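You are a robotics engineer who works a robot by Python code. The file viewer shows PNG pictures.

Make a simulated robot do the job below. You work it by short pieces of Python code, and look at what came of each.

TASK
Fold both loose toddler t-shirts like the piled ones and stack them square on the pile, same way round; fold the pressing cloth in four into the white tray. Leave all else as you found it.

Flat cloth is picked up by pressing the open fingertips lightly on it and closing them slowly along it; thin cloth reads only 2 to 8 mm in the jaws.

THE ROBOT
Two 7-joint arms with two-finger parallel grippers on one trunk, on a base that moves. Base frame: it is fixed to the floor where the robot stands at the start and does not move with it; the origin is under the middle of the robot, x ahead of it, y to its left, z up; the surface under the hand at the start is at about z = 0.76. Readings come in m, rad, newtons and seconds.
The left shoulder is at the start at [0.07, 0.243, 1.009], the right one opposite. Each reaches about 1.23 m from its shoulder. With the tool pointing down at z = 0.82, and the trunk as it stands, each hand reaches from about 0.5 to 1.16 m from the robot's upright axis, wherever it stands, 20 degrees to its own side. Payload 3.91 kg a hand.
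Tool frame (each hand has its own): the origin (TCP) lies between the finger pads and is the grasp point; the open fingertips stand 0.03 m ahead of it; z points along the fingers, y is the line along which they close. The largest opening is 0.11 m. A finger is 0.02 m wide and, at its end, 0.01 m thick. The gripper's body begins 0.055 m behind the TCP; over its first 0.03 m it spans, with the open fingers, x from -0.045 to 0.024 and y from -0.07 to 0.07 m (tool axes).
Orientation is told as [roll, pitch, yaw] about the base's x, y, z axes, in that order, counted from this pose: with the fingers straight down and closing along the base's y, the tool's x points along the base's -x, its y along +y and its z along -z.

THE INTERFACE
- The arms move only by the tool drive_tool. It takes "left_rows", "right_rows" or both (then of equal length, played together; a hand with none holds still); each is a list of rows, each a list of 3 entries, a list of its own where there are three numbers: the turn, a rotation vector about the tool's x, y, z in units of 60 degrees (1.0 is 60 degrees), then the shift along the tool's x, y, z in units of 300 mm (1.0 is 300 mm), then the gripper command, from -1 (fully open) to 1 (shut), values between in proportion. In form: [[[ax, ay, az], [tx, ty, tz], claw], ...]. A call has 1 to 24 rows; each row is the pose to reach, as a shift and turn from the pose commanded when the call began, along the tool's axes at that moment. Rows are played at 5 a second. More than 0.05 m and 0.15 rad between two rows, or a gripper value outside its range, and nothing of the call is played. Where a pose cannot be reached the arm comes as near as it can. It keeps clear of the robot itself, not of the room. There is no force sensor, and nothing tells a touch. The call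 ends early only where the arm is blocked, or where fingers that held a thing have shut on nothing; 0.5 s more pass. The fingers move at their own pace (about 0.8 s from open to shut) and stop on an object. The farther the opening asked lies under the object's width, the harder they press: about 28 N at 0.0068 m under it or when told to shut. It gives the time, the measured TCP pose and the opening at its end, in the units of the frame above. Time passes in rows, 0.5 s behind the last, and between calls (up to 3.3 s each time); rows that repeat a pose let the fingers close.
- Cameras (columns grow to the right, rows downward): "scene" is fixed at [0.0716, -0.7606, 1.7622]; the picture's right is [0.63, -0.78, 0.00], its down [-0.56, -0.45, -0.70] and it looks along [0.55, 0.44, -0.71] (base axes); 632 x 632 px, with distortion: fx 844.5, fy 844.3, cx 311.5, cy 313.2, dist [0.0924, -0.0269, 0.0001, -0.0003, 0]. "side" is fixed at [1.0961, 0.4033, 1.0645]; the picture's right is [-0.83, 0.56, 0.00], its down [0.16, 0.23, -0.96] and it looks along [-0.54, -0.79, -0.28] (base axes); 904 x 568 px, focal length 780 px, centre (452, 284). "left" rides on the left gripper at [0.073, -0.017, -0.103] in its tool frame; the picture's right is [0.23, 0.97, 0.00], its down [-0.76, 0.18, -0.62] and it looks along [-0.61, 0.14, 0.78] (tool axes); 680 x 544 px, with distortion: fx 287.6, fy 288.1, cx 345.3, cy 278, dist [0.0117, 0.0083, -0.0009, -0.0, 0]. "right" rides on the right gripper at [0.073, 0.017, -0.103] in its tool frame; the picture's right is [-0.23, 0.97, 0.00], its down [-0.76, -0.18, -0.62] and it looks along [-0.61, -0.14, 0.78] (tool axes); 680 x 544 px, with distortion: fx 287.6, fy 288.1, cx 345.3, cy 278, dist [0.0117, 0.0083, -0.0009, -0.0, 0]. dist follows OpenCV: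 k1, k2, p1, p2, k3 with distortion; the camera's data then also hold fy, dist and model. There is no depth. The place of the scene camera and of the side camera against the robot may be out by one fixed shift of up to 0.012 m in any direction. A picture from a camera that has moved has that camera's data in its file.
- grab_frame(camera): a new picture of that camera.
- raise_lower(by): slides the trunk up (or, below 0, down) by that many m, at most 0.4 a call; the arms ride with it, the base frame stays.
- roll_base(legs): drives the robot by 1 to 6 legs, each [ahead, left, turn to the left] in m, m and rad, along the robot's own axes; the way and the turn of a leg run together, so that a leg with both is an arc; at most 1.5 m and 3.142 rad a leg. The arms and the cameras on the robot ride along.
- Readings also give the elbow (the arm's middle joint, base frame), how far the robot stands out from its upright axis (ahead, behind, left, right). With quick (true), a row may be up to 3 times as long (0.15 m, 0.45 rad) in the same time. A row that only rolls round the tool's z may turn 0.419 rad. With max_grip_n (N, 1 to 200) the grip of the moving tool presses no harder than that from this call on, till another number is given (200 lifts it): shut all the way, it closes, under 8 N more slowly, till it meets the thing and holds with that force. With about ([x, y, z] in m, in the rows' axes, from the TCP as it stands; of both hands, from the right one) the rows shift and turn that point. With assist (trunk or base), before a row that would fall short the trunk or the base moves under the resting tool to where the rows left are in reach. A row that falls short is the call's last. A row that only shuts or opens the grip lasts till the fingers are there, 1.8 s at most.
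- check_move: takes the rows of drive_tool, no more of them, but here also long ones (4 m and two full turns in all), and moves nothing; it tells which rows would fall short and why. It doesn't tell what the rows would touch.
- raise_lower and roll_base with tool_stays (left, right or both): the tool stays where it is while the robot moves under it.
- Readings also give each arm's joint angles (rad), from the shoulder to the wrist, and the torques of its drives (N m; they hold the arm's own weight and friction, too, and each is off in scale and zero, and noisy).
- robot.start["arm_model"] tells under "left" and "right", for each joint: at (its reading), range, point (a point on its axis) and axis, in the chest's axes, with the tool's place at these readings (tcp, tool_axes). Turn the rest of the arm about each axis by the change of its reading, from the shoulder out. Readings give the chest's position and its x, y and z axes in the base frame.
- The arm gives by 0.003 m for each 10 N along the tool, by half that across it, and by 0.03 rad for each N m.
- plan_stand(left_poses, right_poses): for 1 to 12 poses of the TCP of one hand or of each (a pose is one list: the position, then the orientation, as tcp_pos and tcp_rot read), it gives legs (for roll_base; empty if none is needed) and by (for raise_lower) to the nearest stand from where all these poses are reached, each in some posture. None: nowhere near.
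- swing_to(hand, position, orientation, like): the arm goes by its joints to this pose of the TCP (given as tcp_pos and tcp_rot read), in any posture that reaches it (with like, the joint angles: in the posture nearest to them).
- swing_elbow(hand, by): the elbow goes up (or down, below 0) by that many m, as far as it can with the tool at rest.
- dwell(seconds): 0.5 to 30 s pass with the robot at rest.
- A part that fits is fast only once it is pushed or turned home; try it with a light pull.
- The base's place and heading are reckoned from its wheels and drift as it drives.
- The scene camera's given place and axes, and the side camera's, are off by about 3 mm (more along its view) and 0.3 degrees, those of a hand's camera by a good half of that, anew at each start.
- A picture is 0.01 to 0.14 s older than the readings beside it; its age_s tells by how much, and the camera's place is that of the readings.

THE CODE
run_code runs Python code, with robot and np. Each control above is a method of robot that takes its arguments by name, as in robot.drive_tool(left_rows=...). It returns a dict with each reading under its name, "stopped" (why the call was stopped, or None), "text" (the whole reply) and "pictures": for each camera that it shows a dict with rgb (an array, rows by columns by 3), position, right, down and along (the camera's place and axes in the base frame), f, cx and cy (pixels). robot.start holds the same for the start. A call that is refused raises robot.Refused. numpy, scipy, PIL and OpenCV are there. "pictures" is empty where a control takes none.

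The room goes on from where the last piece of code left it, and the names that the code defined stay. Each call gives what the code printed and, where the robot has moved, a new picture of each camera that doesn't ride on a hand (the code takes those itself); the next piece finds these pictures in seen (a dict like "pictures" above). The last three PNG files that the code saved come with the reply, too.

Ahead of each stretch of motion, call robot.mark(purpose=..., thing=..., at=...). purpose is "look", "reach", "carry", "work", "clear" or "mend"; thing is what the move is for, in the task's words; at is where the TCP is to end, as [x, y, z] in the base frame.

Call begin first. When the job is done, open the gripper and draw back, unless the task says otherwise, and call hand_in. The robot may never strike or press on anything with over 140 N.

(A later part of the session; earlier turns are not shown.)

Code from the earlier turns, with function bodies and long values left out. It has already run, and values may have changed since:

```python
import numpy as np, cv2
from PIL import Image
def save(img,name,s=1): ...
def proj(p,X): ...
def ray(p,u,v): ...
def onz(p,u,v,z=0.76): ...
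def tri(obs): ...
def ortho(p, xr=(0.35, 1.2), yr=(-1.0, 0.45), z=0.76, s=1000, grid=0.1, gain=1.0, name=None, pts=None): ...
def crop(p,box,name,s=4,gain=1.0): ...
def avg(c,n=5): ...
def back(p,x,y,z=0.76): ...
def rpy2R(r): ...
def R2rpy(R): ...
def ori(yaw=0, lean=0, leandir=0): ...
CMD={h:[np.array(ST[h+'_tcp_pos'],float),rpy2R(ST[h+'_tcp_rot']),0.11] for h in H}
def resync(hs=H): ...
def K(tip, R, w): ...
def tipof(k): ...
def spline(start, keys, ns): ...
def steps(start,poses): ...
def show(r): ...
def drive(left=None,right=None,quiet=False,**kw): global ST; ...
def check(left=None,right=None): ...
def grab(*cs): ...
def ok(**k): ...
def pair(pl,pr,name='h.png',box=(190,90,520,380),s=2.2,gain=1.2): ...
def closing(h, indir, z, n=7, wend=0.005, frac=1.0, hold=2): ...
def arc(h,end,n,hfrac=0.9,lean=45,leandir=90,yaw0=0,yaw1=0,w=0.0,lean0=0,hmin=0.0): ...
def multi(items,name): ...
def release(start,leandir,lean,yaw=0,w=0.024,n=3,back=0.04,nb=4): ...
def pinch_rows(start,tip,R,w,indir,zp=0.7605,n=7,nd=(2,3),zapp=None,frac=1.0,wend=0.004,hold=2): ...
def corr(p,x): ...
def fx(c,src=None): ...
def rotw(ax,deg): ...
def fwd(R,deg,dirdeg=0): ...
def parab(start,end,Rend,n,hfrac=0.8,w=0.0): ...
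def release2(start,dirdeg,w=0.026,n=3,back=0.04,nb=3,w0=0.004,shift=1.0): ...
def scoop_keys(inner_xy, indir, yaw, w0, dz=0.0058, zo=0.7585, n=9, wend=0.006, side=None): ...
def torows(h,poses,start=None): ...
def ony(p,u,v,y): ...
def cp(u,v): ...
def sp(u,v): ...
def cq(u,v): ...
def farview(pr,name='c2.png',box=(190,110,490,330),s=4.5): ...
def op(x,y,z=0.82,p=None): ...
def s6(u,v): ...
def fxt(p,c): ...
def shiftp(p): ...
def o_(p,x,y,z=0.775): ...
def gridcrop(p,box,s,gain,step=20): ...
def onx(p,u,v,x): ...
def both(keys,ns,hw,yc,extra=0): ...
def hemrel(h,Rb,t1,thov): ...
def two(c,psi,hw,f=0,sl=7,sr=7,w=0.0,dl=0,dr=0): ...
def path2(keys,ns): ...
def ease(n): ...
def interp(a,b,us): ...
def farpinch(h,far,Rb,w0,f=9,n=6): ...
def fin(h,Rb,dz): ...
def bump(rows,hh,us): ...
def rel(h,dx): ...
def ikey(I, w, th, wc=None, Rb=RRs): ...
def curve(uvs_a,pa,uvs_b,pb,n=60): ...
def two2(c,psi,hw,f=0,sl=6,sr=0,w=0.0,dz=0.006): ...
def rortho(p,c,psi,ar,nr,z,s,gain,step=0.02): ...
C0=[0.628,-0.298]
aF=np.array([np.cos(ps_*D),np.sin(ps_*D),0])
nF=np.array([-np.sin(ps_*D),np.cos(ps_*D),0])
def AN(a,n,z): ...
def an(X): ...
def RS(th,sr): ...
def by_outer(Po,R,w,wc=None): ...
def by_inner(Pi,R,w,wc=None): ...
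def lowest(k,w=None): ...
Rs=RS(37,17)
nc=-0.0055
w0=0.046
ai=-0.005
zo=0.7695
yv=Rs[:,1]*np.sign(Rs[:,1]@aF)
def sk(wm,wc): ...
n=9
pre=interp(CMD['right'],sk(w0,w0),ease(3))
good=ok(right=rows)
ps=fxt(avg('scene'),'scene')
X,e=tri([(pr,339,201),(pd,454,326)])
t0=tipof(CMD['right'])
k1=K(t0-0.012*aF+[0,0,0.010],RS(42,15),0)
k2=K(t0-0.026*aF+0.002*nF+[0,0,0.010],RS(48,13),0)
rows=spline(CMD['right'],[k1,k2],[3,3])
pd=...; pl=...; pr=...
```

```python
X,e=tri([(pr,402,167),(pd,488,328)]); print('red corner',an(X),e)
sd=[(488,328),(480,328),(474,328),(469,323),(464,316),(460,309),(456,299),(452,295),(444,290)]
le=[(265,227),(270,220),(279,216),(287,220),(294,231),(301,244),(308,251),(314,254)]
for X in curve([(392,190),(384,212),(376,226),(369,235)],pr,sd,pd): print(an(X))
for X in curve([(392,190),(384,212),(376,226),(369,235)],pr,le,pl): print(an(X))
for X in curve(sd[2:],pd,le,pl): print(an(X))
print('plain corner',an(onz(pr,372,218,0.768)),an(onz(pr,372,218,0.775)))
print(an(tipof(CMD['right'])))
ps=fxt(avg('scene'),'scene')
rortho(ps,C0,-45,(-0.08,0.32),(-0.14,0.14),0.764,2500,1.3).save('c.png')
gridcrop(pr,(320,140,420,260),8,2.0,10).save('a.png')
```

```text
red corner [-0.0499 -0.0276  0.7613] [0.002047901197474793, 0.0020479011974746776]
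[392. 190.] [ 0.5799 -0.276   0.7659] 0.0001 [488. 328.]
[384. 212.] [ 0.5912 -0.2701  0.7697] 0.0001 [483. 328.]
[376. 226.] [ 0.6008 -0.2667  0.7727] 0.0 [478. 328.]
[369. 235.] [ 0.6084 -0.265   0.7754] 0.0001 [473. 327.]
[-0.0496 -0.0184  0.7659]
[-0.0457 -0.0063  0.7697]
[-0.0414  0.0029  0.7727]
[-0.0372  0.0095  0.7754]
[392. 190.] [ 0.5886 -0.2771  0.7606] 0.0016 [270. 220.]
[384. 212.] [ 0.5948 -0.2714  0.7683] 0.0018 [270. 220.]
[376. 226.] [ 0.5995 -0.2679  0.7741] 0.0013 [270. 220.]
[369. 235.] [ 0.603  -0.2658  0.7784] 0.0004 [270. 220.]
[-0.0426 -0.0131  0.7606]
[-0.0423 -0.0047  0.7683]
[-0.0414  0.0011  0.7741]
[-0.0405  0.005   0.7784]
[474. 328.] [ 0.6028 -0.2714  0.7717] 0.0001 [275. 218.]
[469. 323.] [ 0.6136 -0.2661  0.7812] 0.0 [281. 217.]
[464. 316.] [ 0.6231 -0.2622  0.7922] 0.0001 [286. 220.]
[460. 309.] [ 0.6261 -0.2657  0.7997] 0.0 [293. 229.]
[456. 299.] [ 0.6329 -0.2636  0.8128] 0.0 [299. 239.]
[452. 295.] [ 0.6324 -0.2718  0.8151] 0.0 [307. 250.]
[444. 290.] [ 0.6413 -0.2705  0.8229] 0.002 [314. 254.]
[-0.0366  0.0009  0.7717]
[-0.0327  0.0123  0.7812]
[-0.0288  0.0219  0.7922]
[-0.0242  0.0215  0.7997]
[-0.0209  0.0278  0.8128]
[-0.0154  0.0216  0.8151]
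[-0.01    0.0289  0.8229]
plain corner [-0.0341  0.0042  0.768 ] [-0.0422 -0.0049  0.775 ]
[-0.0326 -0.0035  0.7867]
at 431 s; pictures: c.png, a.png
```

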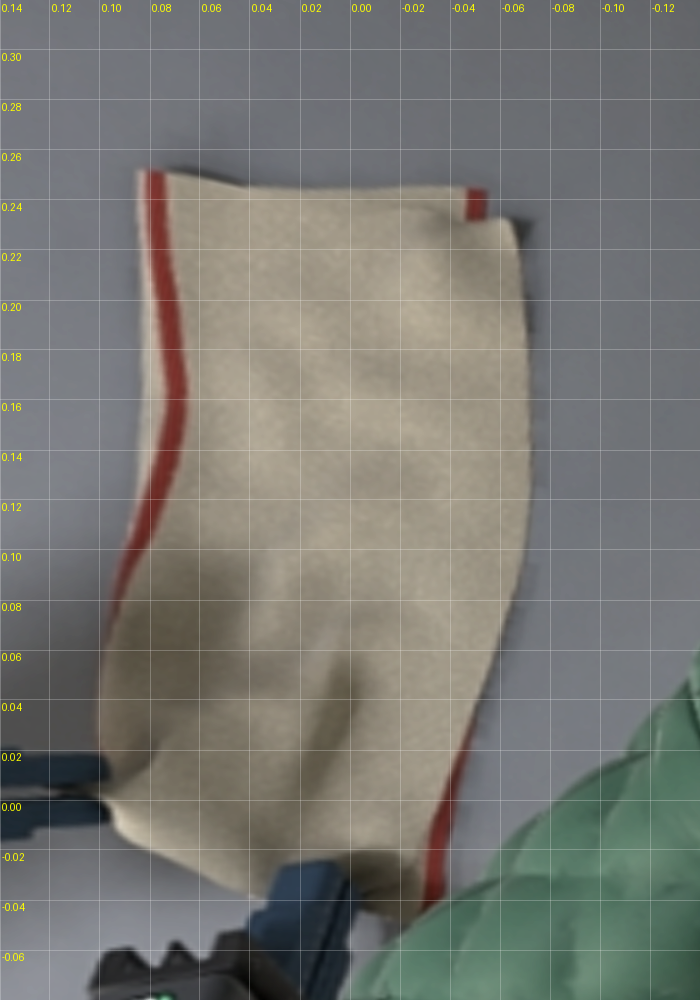

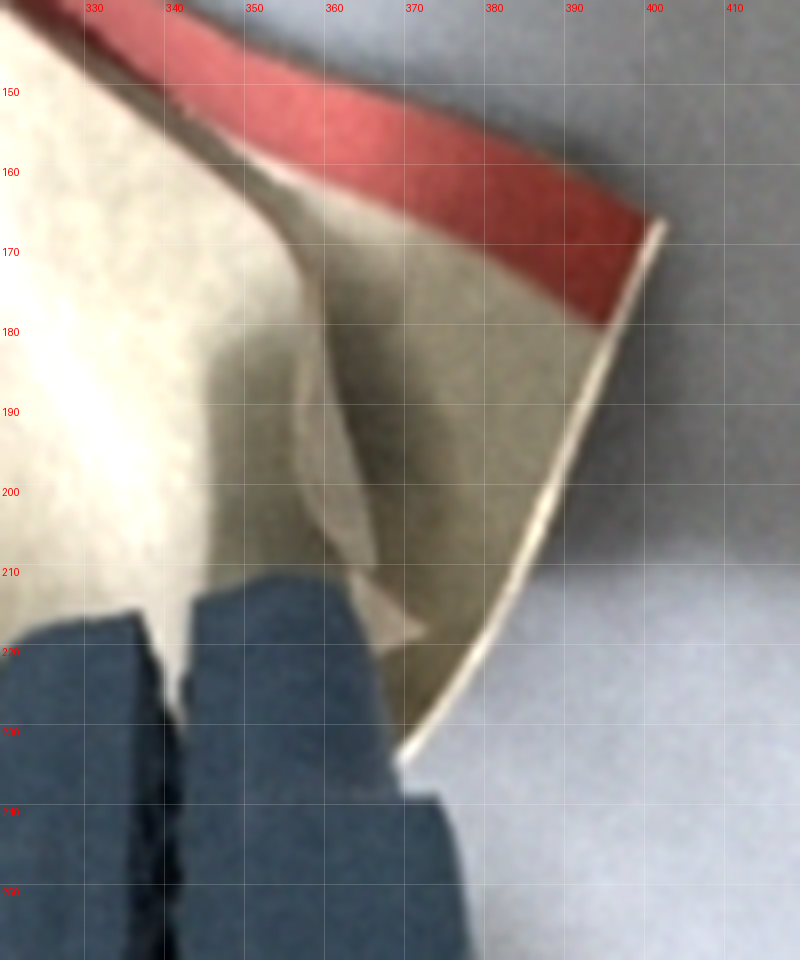

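```python
k1=K(AN(-0.030,-0.012,0.803),RS(48,10),0); k2=K(AN(-0.026,-0.026,0.812),RS(48,6),0)
rows=spline(CMD['right'],[k1,k2],[3,3])
print(steps(CMD['right'],rows),lowest(k2),np.linalg.norm(tipof(k2)-tipof(CMD['left'])))
def views(bl=(230,190,360,320),br=(260,130,440,330),bd=(410,260,510,340)):
    global pl,pr,pd
    pl,pr=avg('left'),avg('right'); pd=fxt(avg('side'),'side')
    multi([gridcrop(pl,bl,780/(bl[3]-bl[1]),1.4,10),gridcrop(pr,br,780/(br[3]-br[1]),1.4,10)],'a.png')
    gridcrop(pd,bd,1100/(bd[2]-bd[0]),1.4,10).save('b.png')
if ok(right=rows):
    robot.mark(purpose='mend',thing='pressing cloth',at=[float(v) for v in rows[-1][0]])
    r=drive(right=rows); views()
```

```text
(np.float64(0.006665018728074319), 0.02327105669325779) (np.float64(0.8039), np.float64(0.8149)) 0.08481745103456012
every row is in reach
t 432.9 stopped: None
left tip [ 0.6672 -0.2613  0.8252] err mm [0.4 0.7 0.2] rot err [0.001 0.002 0.003] open 0.0041 elbow [0.783, 0.27, 1.215]
    q [1.613, 0.796, -1.984, 2.086, 1.431, -0.881, -0.534] tau [41.95, -1.18, 14.97, 3.73, -0.27, 0.46, 0.23]
right tip [ 0.5913 -0.2987  0.8124] err mm [ 0.2 -0.7  0.4] rot err [ 0.003  0.001 -0.003] open 0.0014 elbow [0.321, -0.664, 1.085]
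    q [1.342, 0.424, -1.936, 2.244, 0.351, -1.745, 0.553] tau [42.75, 0.47, 13.51, 5.92, -0.46, -0.34, -0.09]
at 433 s; pictures: scene, side, a.png, b.png
```

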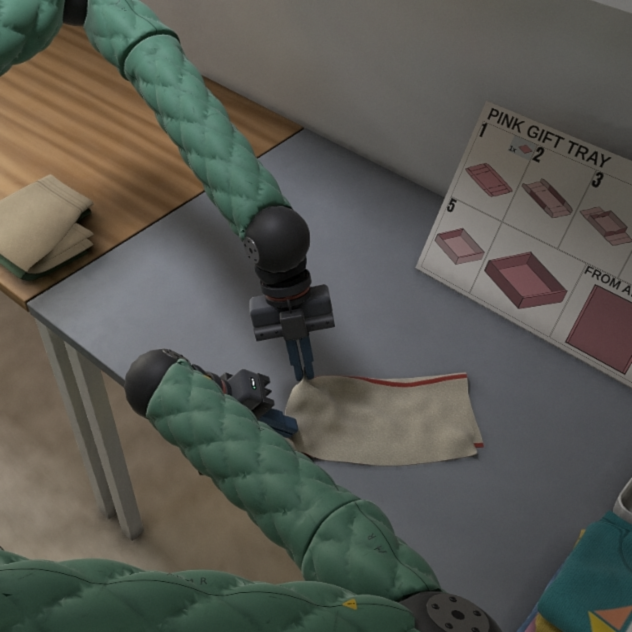

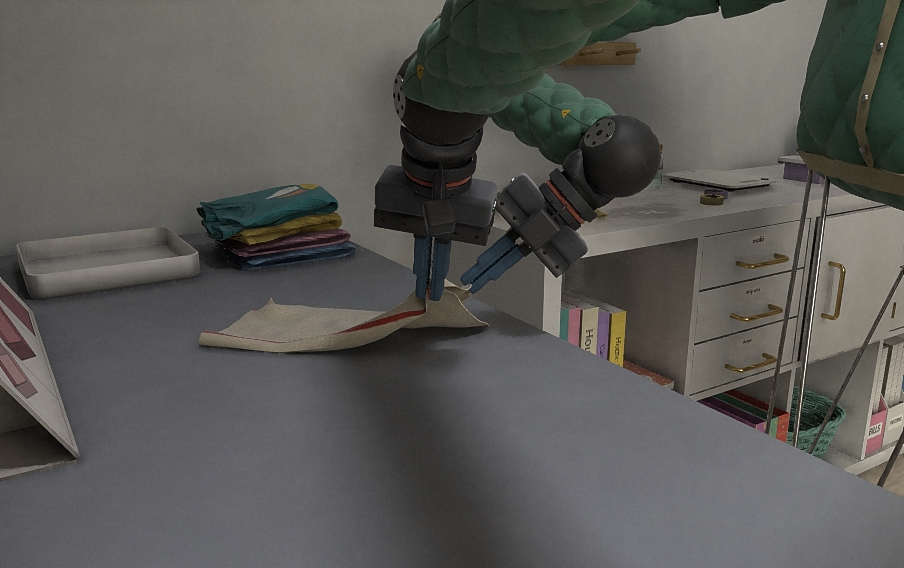

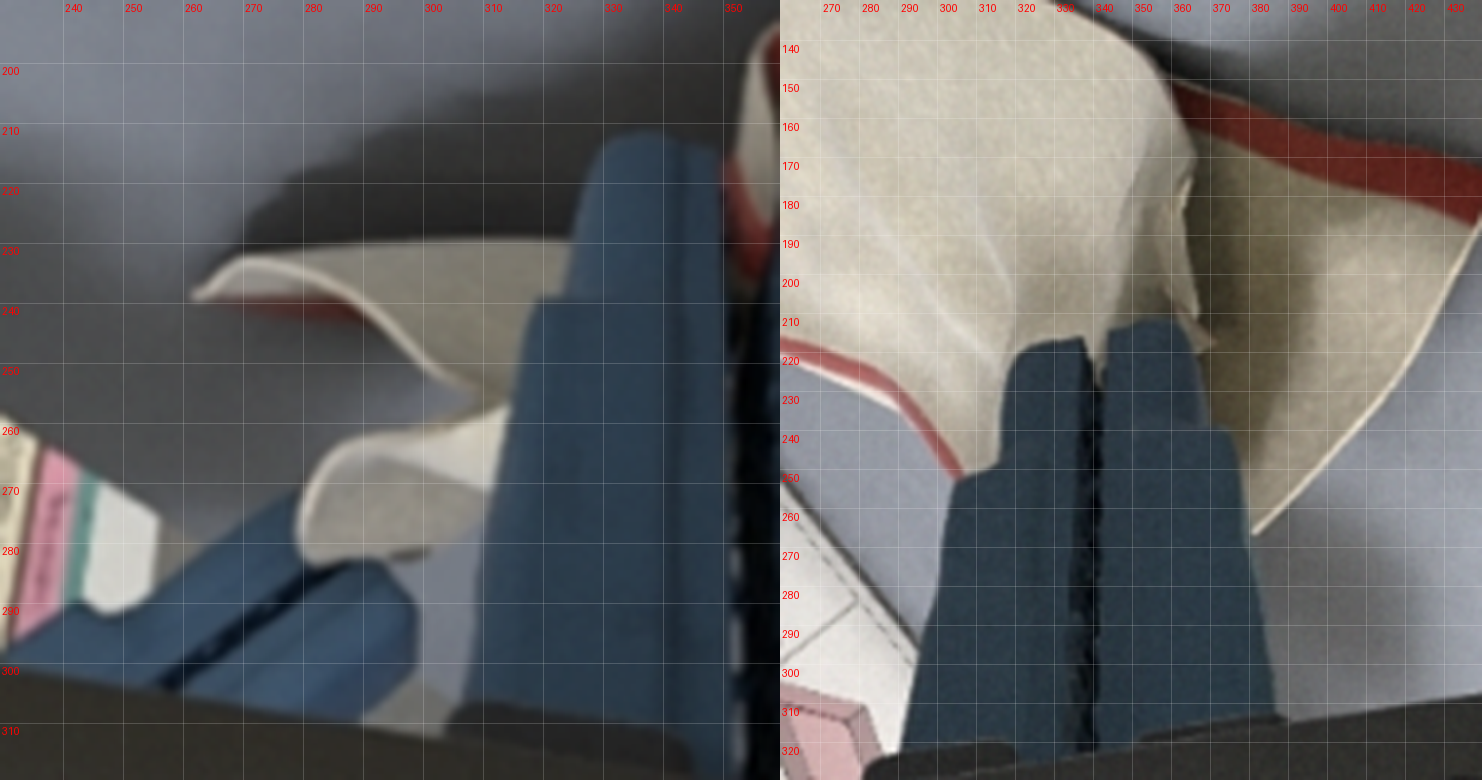

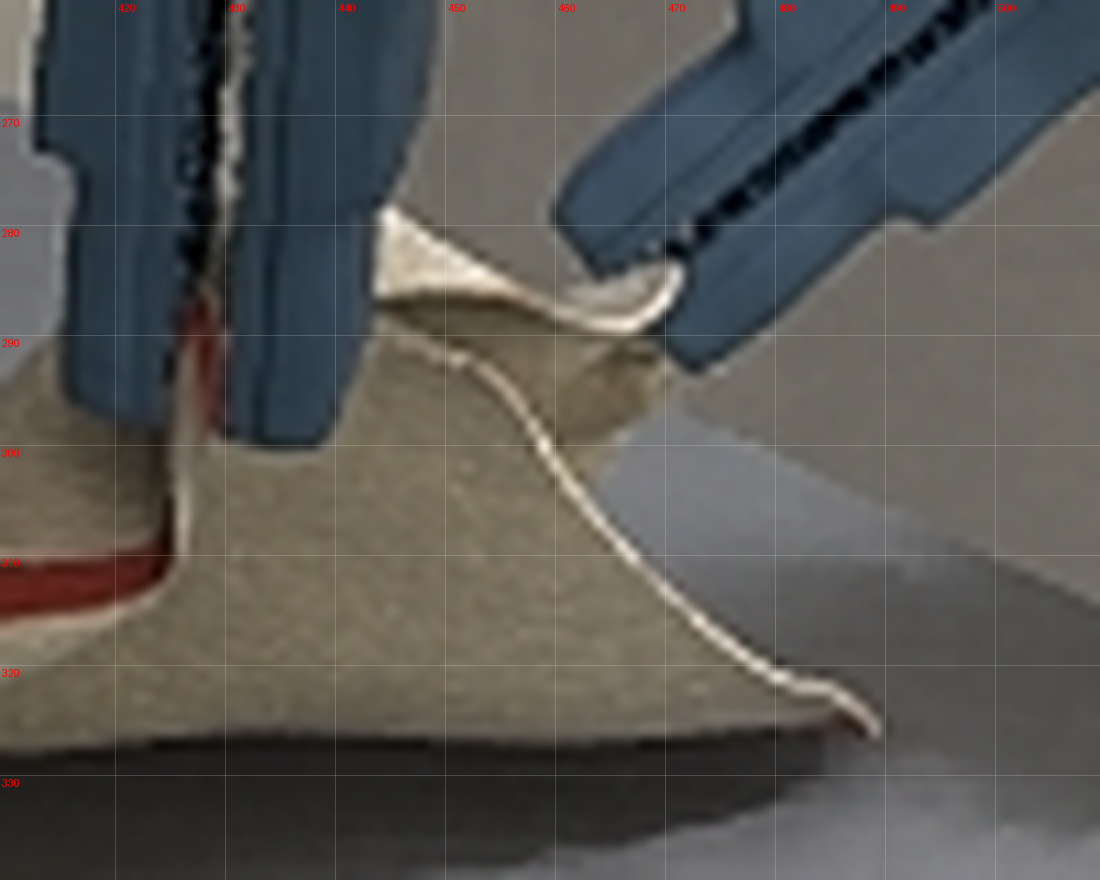

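```python
gridcrop(pr,(320,130,460,280),6,1.8,10).save('a.png')
sd=[(489,326),(485,322),(480,321),(474,317),(468,311),(462,304),(457,297),(452,292),(444,290)]
le=[(261,239),(266,234),(271,232),(280,234),(289,239),(296,246),(302,252),(312,256)]
ra=[(444,175),(438,190),(428,209),(418,228),(405,243),(393,256),(381,267)]
for X in curve(ra,pr,sd,pd): print(an(X))
for X in curve(ra,pr,le,pl): print(an(X))
for uv in [(470,293),(466,297),(463,303),(466,291),(462,293)]:
    for q in [(371,218),(366,170),(357,150),(360,205)]:
        X,e=tri([(pr,*q),(pd,*uv)])
        if e[0]<0.0025: print(q,uv,an(X),round(e[0],4))
```

```text
[444. 175.] [ 0.568  -0.2877  0.7616] 0.0016 [489. 326.]
[438. 190.] [ 0.5729 -0.2829  0.7646] 0.0004 [489. 326.]
[428. 209.] [ 0.5803 -0.2782  0.7706] 0.0001 [487. 324.]
[418. 228.] [ 0.5894 -0.2732  0.7762] 0.0 [483. 322.]
[405. 243.] [ 0.5998 -0.2709  0.7821] 0.0002 [477. 319.]
[393. 256.] [ 0.608  -0.2689  0.7889] 0.0 [472. 315.]
[381. 267.] [ 0.6151 -0.2681  0.7962] 0.0001 [467. 310.]
[-0.0497 -0.0351  0.7616]
[-0.0496 -0.0283  0.7646]
[-0.0477 -0.0197  0.7706]
[-0.0448 -0.0098  0.7762]
[-0.0391 -0.0008  0.7821]
[-0.0347  0.0064  0.7889]
[-0.0302  0.012   0.7962]
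[444. 175.] [ 0.5673 -0.2881  0.7619] 0.0017 [261. 239.]
[438. 190.] [ 0.5718 -0.2843  0.7667] 0.0018 [261. 239.]
[428. 209.] [ 0.5781 -0.2795  0.7734] 0.0014 [261. 239.]
[418. 228.] [ 0.5848 -0.2744  0.7805] 0.0009 [261. 239.]
[405. 243.] [ 0.5967 -0.271   0.7842] 0.0 [268. 233.]
[393. 256.] [ 0.6063 -0.2691  0.79  ] 0.0001 [275. 233.]
[381. 267.] [ 0.6142 -0.2682  0.7967] 0.0001 [282. 235.]
[-0.0499 -0.036   0.7619]
[-0.0495 -0.0301  0.7667]
[-0.0484 -0.0222  0.7734]
[-0.0472 -0.0139  0.7805]
[-0.0412 -0.0031  0.7842]
[-0.0357  0.0051  0.79  ]
[-0.0308  0.0113  0.7967]
(357, 150) (470, 293) [-0.023  -0.0582  0.7927] 0.0017
(360, 205) (470, 293) [-0.0267 -0.0339  0.8005] 0.0013
(357, 150) (466, 297) [-0.0185 -0.0558  0.7884] 0.0015
(360, 205) (466, 297) [-0.0225 -0.0305  0.7967] 0.001
(371, 218) (463, 303) [-0.0219 -0.019   0.7921] 0.0022
(366, 170) (463, 303) [-0.0174 -0.0433  0.7845] 0.0018
(357, 150) (463, 303) [-0.0144 -0.0531  0.7828] 0.0001
(360, 205) (463, 303) [-0.0187 -0.0267  0.7917] 0.0006
at 433 s; pictures: a.png
```

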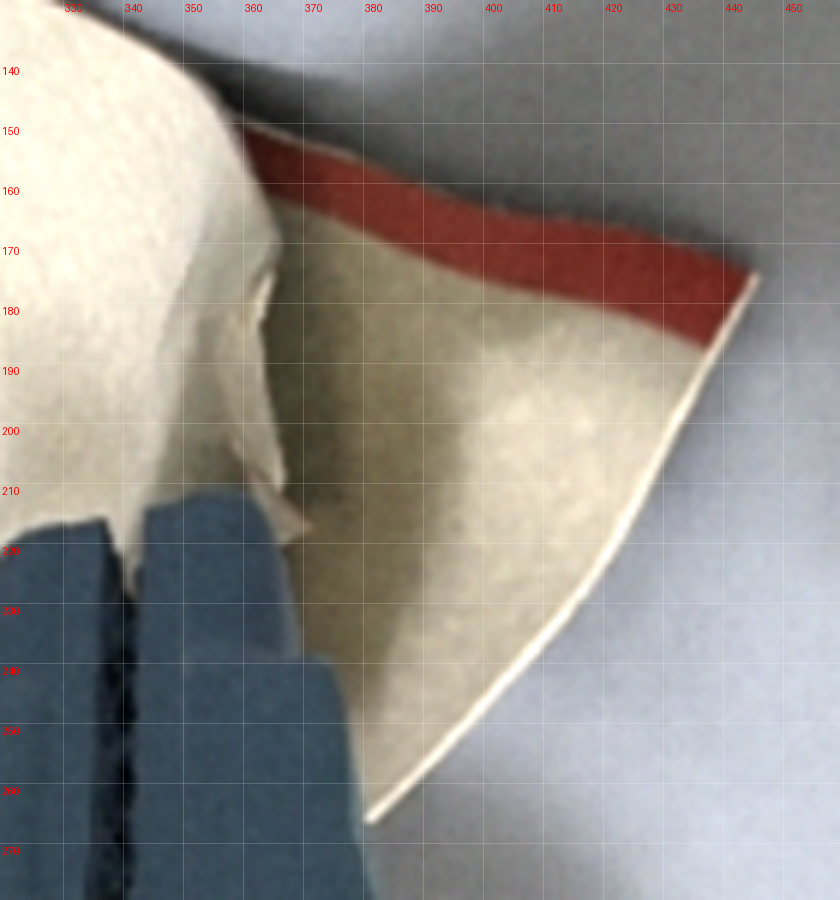

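```python
pr=avg('right',12); ps=fxt(avg('scene',10),'scene'); pd=fxt(avg('side',10),'side')
def zc(p,box,s,g):
    I=Image.fromarray(np.clip(p['rgb']*float(g),0,255).astype(np.uint8)).crop(box); return I.resize((int(I.width*s),int(I.height*s)),Image.BICUBIC)
multi([zc(pr,(330,140,390,240),9,1.7),zc(ps,(265,400,325,470),13,1.7)],'a.png')
zc(pd,(445,272,485,312),22,1.7).save('b.png')
```

```text
at 433 s; pictures: a.png, b.png
```

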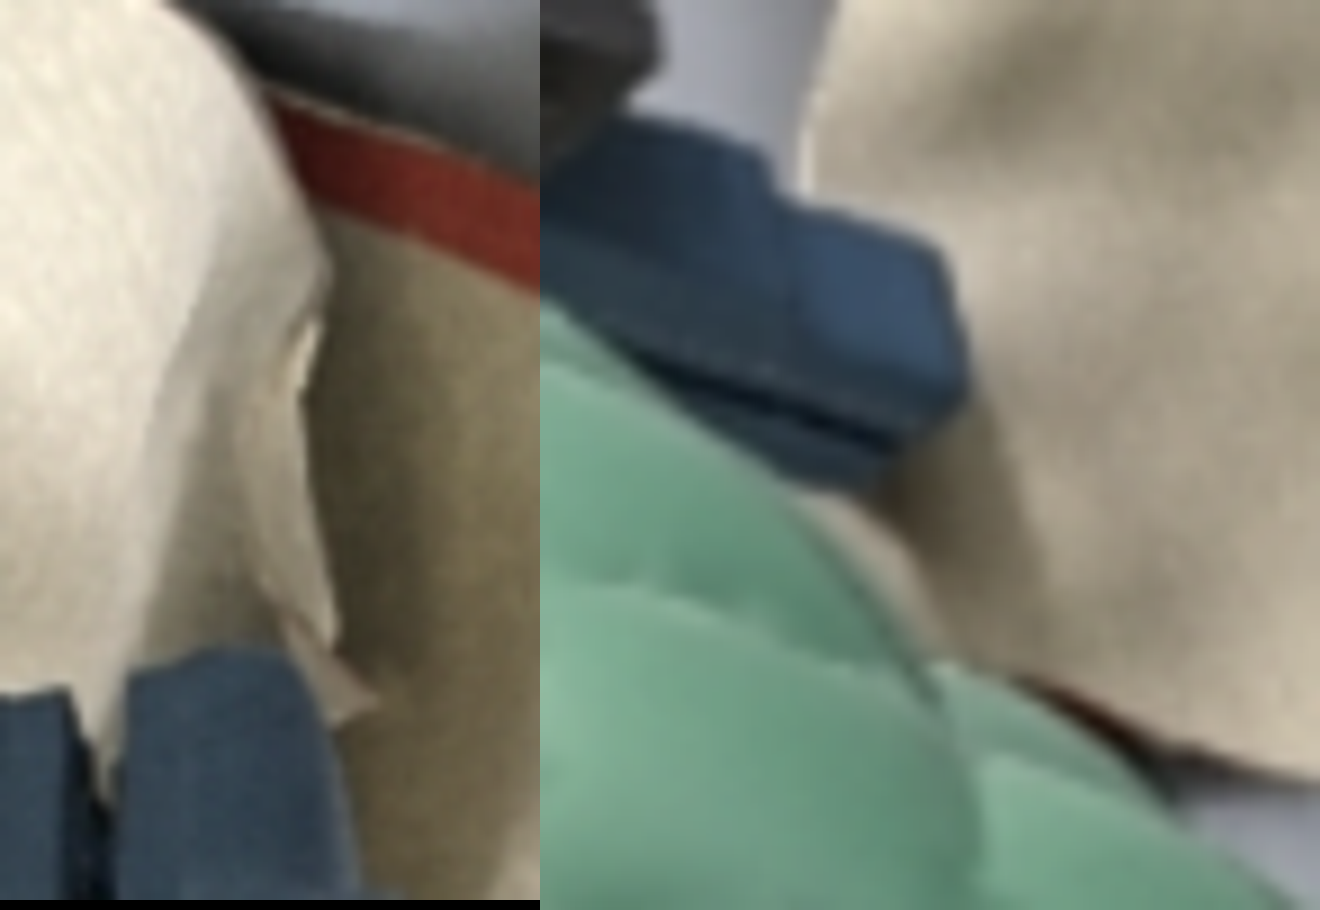

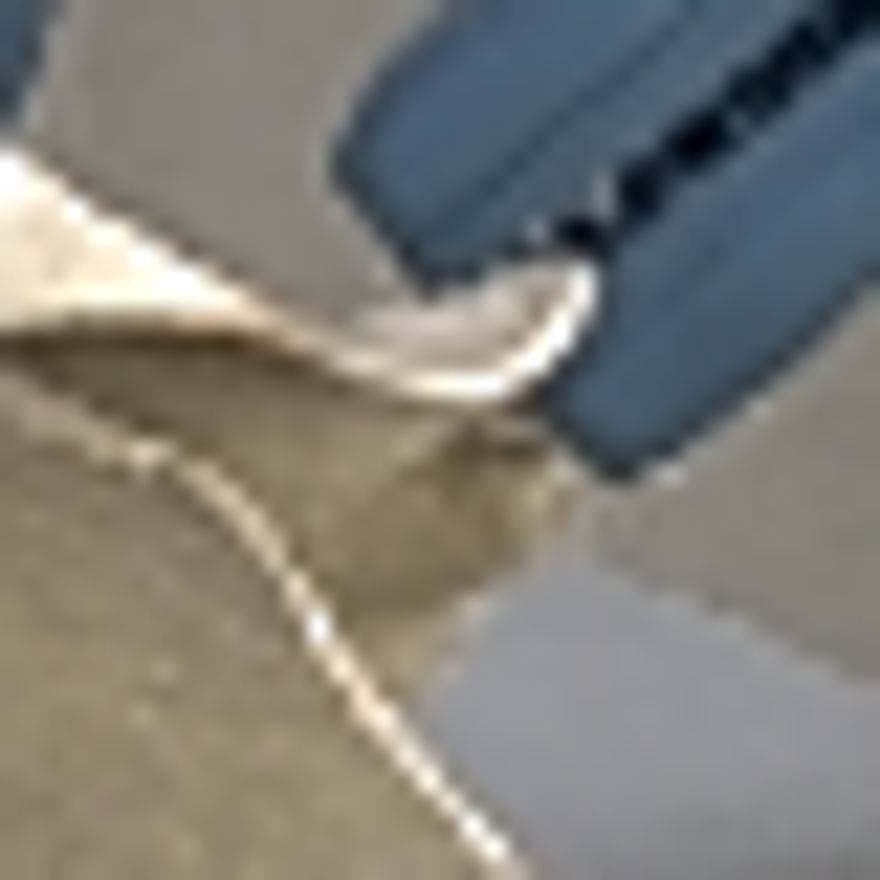

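```python
def RT(th,rho): return fwd(RS(th,0),rho,-135)
k1=K(AN(-0.036,-0.014,0.797),RS(48,8),0)
dn=interp(CMD['right'],k1,ease(3))
Po=tipof(k1)
op=[by_outer(Po+[0,0,-0.001*i]-0.001*i*aF,RS(48,8),0.010*i) for i in (1,2,3)]
k3=by_outer(AN(-0.058,-0.008,0.792),RT(48,12),0.05)
k4=by_outer(AN(-0.066,0.002,0.780),RT(50,20),0.06)
rows=dn+op+spline(op[-1],[k3,k4],[3,3])
print(steps(CMD['right'],rows),lowest(k4),an(tipof(k4)+k4[1][:,1]*0.03),an(tipof(k4)-k4[1][:,1]*0.03))
if ok(right=rows):
    robot.mark(purpose='mend',thing='pressing cloth',at=[float(v) for v in rows[-1][0]])
    r=drive(right=rows); views(br=(230,100,430,320))
```

```text
(np.float64(0.009071357343841626), 0.05183943101042753) (np.float64(0.7694), np.float64(0.7943)) [-0.066  0.002  0.78 ] [-0.0274 -0.0137  0.8232]
every row is in reach
t 435.6 stopped: None
left tip [ 0.6672 -0.2613  0.8252] err mm [0.4 0.7 0.2] rot err [0.001 0.002 0.003] open 0.0041 elbow [0.783, 0.27, 1.215]
    q [1.613, 0.794, -1.984, 2.084, 1.431, -0.881, -0.536] tau [41.48, -2.39, 14.4, 4.13, -0.25, 0.41, 0.03]
right tip [ 0.5907 -0.269   0.802 ] err mm [-0.1  0.1  0.4] rot err [-0.003  0.001  0.001] open 0.0596 elbow [0.311, -0.656, 1.042]
    q [1.253, 0.421, -1.925, 2.257, 0.154, -1.724, 0.773] tau [42.67, 0.38, 12.58, 6.88, -0.46, -0.19, -0.1]
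at 436 s; pictures: scene, side, a.png, b.png
```

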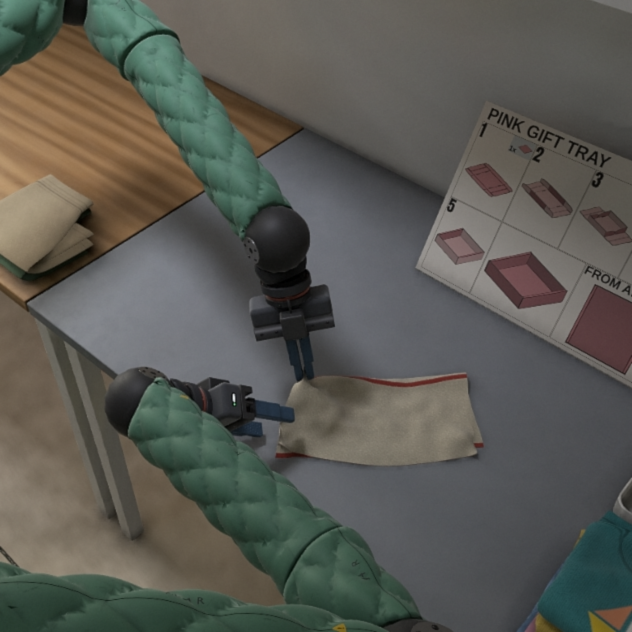

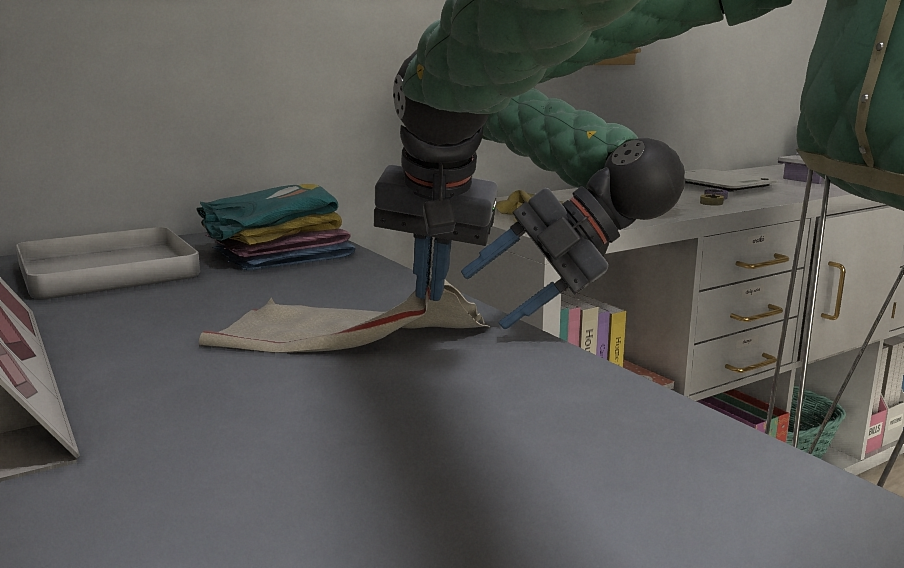

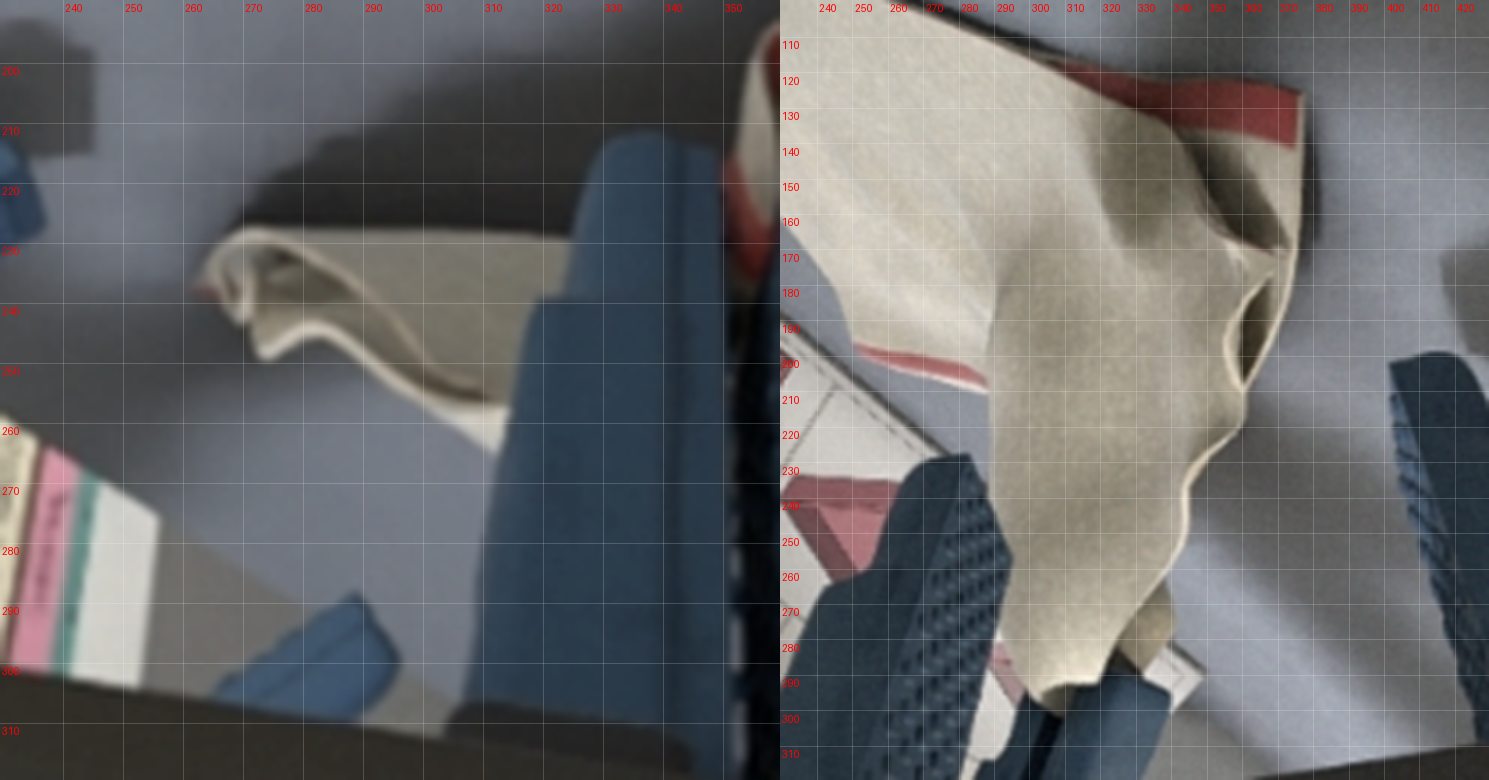

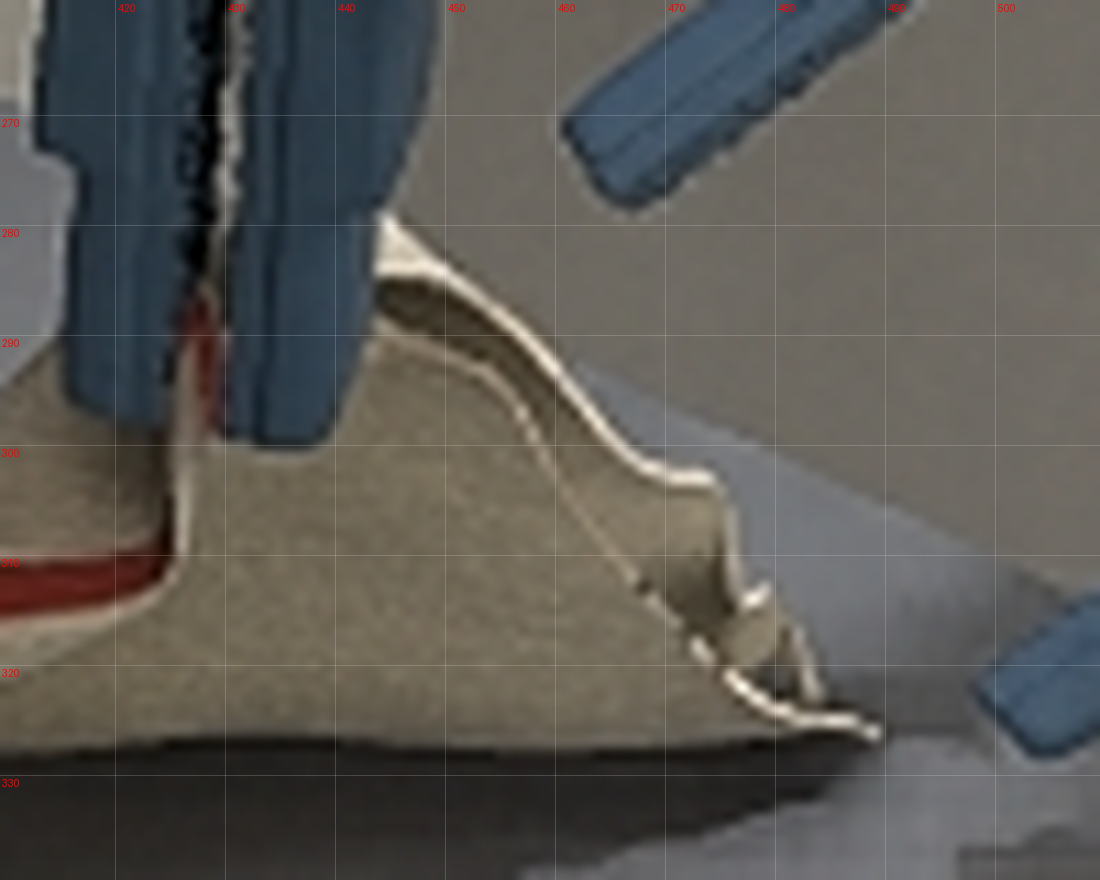

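```python
sd=[(489,326),(485,325),(480,324),(475,320),(470,314),(464,307),(459,300),(454,293),(444,290)]
le=[(261,238),(265,232),(271,228),(280,230),(289,238),(296,246),(302,253),(312,256)]
ra=[(377,126),(376,145),(375,165),(373,182),(368,196),(361,209)]
for X in curve(ra,pr,sd,pd): print(an(X))
for X in curve(ra,pr,le,pl): print(an(X))
print('hidden part'); 
for X in curve(sd[2:7],pd,le,pl): print(an(X))
print('plain')
sp=[(484,323),(481,316),(479,313),(477,314),(475,303),(468,302),(461,295),(455,288),(448,283)]
for X in curve([(367,171),(368,178),(360,186),(356,196),(360,210),(360,219),(345,236),(343,254),(332,270),(322,286)],pr,sp,pd): print(an(X))
gridcrop(pr,(310,110,400,240),7,1.8,10).save('a.png')
```

```text
[377. 126.] [ 0.5687 -0.2868  0.7613] 0.002 [489. 326.]
[376. 145.] [ 0.5736 -0.2817  0.7647] 0.0008 [489. 326.]
[375. 165.] [ 0.5801 -0.2765  0.7685] 0.0 [488. 326.]
[373. 182.] [ 0.5878 -0.2727  0.7722] 0.0001 [484. 325.]
[368. 196.] [ 0.5964 -0.271   0.7763] 0.0001 [479. 323.]
[361. 209.] [ 0.603  -0.2699  0.7819] 0.0001 [475. 320.]
[-0.0498 -0.034   0.7613]
[-0.05   -0.027   0.7647]
[-0.049  -0.0187  0.7685]
[-0.0463 -0.0105  0.7722]
[-0.0414 -0.0032  0.7763]
[-0.0376  0.0022  0.7819]
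[377. 126.] [ 0.573  -0.2879  0.7571] 0.0012 [265. 232.]
[376. 145.] [ 0.5777 -0.2835  0.7623] 0.0016 [265. 232.]
[375. 165.] [ 0.5829 -0.2786  0.7681] 0.002 [265. 232.]
[373. 182.] [ 0.5877 -0.2744  0.7735] 0.002 [265. 232.]
[368. 196.] [ 0.5922 -0.2715  0.7788] 0.0012 [265. 232.]
[361. 209.] [ 0.5946 -0.2691  0.7854] 0.0 [263. 234.]
[-0.0461 -0.0317  0.7571]
[-0.0458 -0.0253  0.7623]
[-0.0456 -0.0182  0.7681]
[-0.0451 -0.0118  0.7735]
[-0.0441 -0.0066  0.7788]
[-0.0441 -0.0032  0.7854]
hidden part
[480. 324.] [ 0.5901 -0.2776  0.7721] 0.0001 [269. 229.]
[475. 320.] [ 0.6005 -0.2728  0.7803] 0.0001 [274. 229.]
[470. 314.] [ 0.6111 -0.268   0.7906] 0.0001 [279. 230.]
[464. 307.] [ 0.6183 -0.2693  0.7996] 0.0 [288. 237.]
[459. 300.] [ 0.6237 -0.2712  0.8081] 0.0 [295. 245.]
[-0.0412 -0.0124  0.7721]
[-0.0373 -0.0016  0.7803]
[-0.0332  0.0093  0.7906]
[-0.0272  0.0134  0.7996]
[-0.022   0.0159  0.8081]
plain
[367. 171.] [ 0.5839 -0.2783  0.7719] 0.0001 [484. 323.]
[368. 178.] [ 0.5859 -0.2758  0.7732] 0.0001 [484. 323.]
[360. 186.] [ 0.588  -0.2766  0.7785] 0.0001 [482. 319.]
[356. 196.] [ 0.591  -0.2752  0.783 ] 0.0001 [481. 316.]
[360. 210.] [ 0.5955 -0.2692  0.7857] 0.0001 [481. 316.]
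[360. 219.] [ 0.5988 -0.2664  0.7885] 0.0 [480. 314.]
[345. 236.] [ 0.6044 -0.2672  0.8001] 0.0001 [475. 305.]
[343. 254.] [ 0.6148 -0.2619  0.8064] 0.0001 [471. 302.]
[332. 270.] [ 0.6269 -0.2612  0.8161] 0.0002 [462. 296.]
[322. 286.] [ 0.6377 -0.2601  0.8274] 0.0001 [454. 287.]
[-0.0451 -0.0173  0.7719]
[-0.0455 -0.014   0.7732]
[-0.0434 -0.0131  0.7785]
[-0.0423 -0.0101  0.783 ]
[-0.0433 -0.0026  0.7857]
[-0.043   0.0017  0.7885]
[-0.0385  0.0052  0.8001]
[-0.0349  0.0162  0.8064]
[-0.0267  0.0252  0.8161]
[-0.0199  0.0336  0.8274]
at 436 s; pictures: a.png
```

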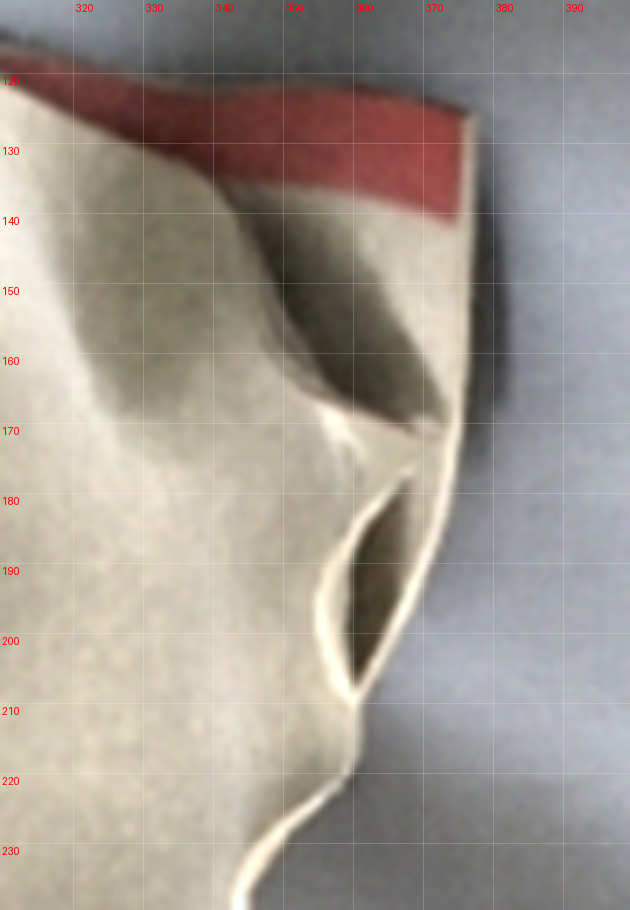

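```python
def RY(R,deg): return rotw([0,0,1],deg)@R
w=0.06
k1=by_outer(AN(-0.050,0.012,0.7725),RT(52,20),w)
k2=by_outer(AN(-0.019,0.012,0.7722),RT(52,20),w)
k3=by_outer(AN(-0.015,0.000,0.779),RY(RT(52,18),-4),w)
k4=by_outer(AN(-0.010,-0.020,0.788),RY(RT(52,14),-10),w)
rows=spline(CMD['right'],[k1,k2,k3,k4],[3,4,3,4])
print(steps(CMD['right'],rows),[lowest(k) for k in (k1,k2,k3,k4)])
if ok(right=rows):
    robot.mark(purpose='reach',thing='pressing cloth',at=[float(v) for v in rows[-1][0]])
    r=drive(right=rows); views(br=(260,120,460,340))
```

```text
(np.float64(0.009375845347054535), 0.03145994541466704) [(np.float64(0.7617), np.float64(0.7838)), (np.float64(0.7614), np.float64(0.7835)), (np.float64(0.7684), np.float64(0.7914)), (np.float64(0.7779), np.float64(0.8024))]
every row is in reach
t 439.0 stopped: None
left tip [ 0.6672 -0.2613  0.8252] err mm [0.4 0.7 0.2] rot err [0.001 0.002 0.003] open 0.0041 elbow [0.783, 0.27, 1.214]
    q [1.614, 0.796, -1.983, 2.086, 1.433, -0.883, -0.534] tau [41.56, -3.08, 14.44, 4.3, -0.29, 0.45, 0.14]
right tip [ 0.6127 -0.324   0.8112] err mm [-0.1 -0.6  0.2] rot err [ 0.002 -0.     0.006] open 0.0596 elbow [0.314, -0.659, 1.055]
    q [1.279, 0.424, -1.88, 2.18, 0.269, -1.84, 0.764] tau [43.39, -0.28, 13.28, 5.93, -0.48, -0.52, -0.07]
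at 439 s; pictures: scene, side, a.png, b.png
```

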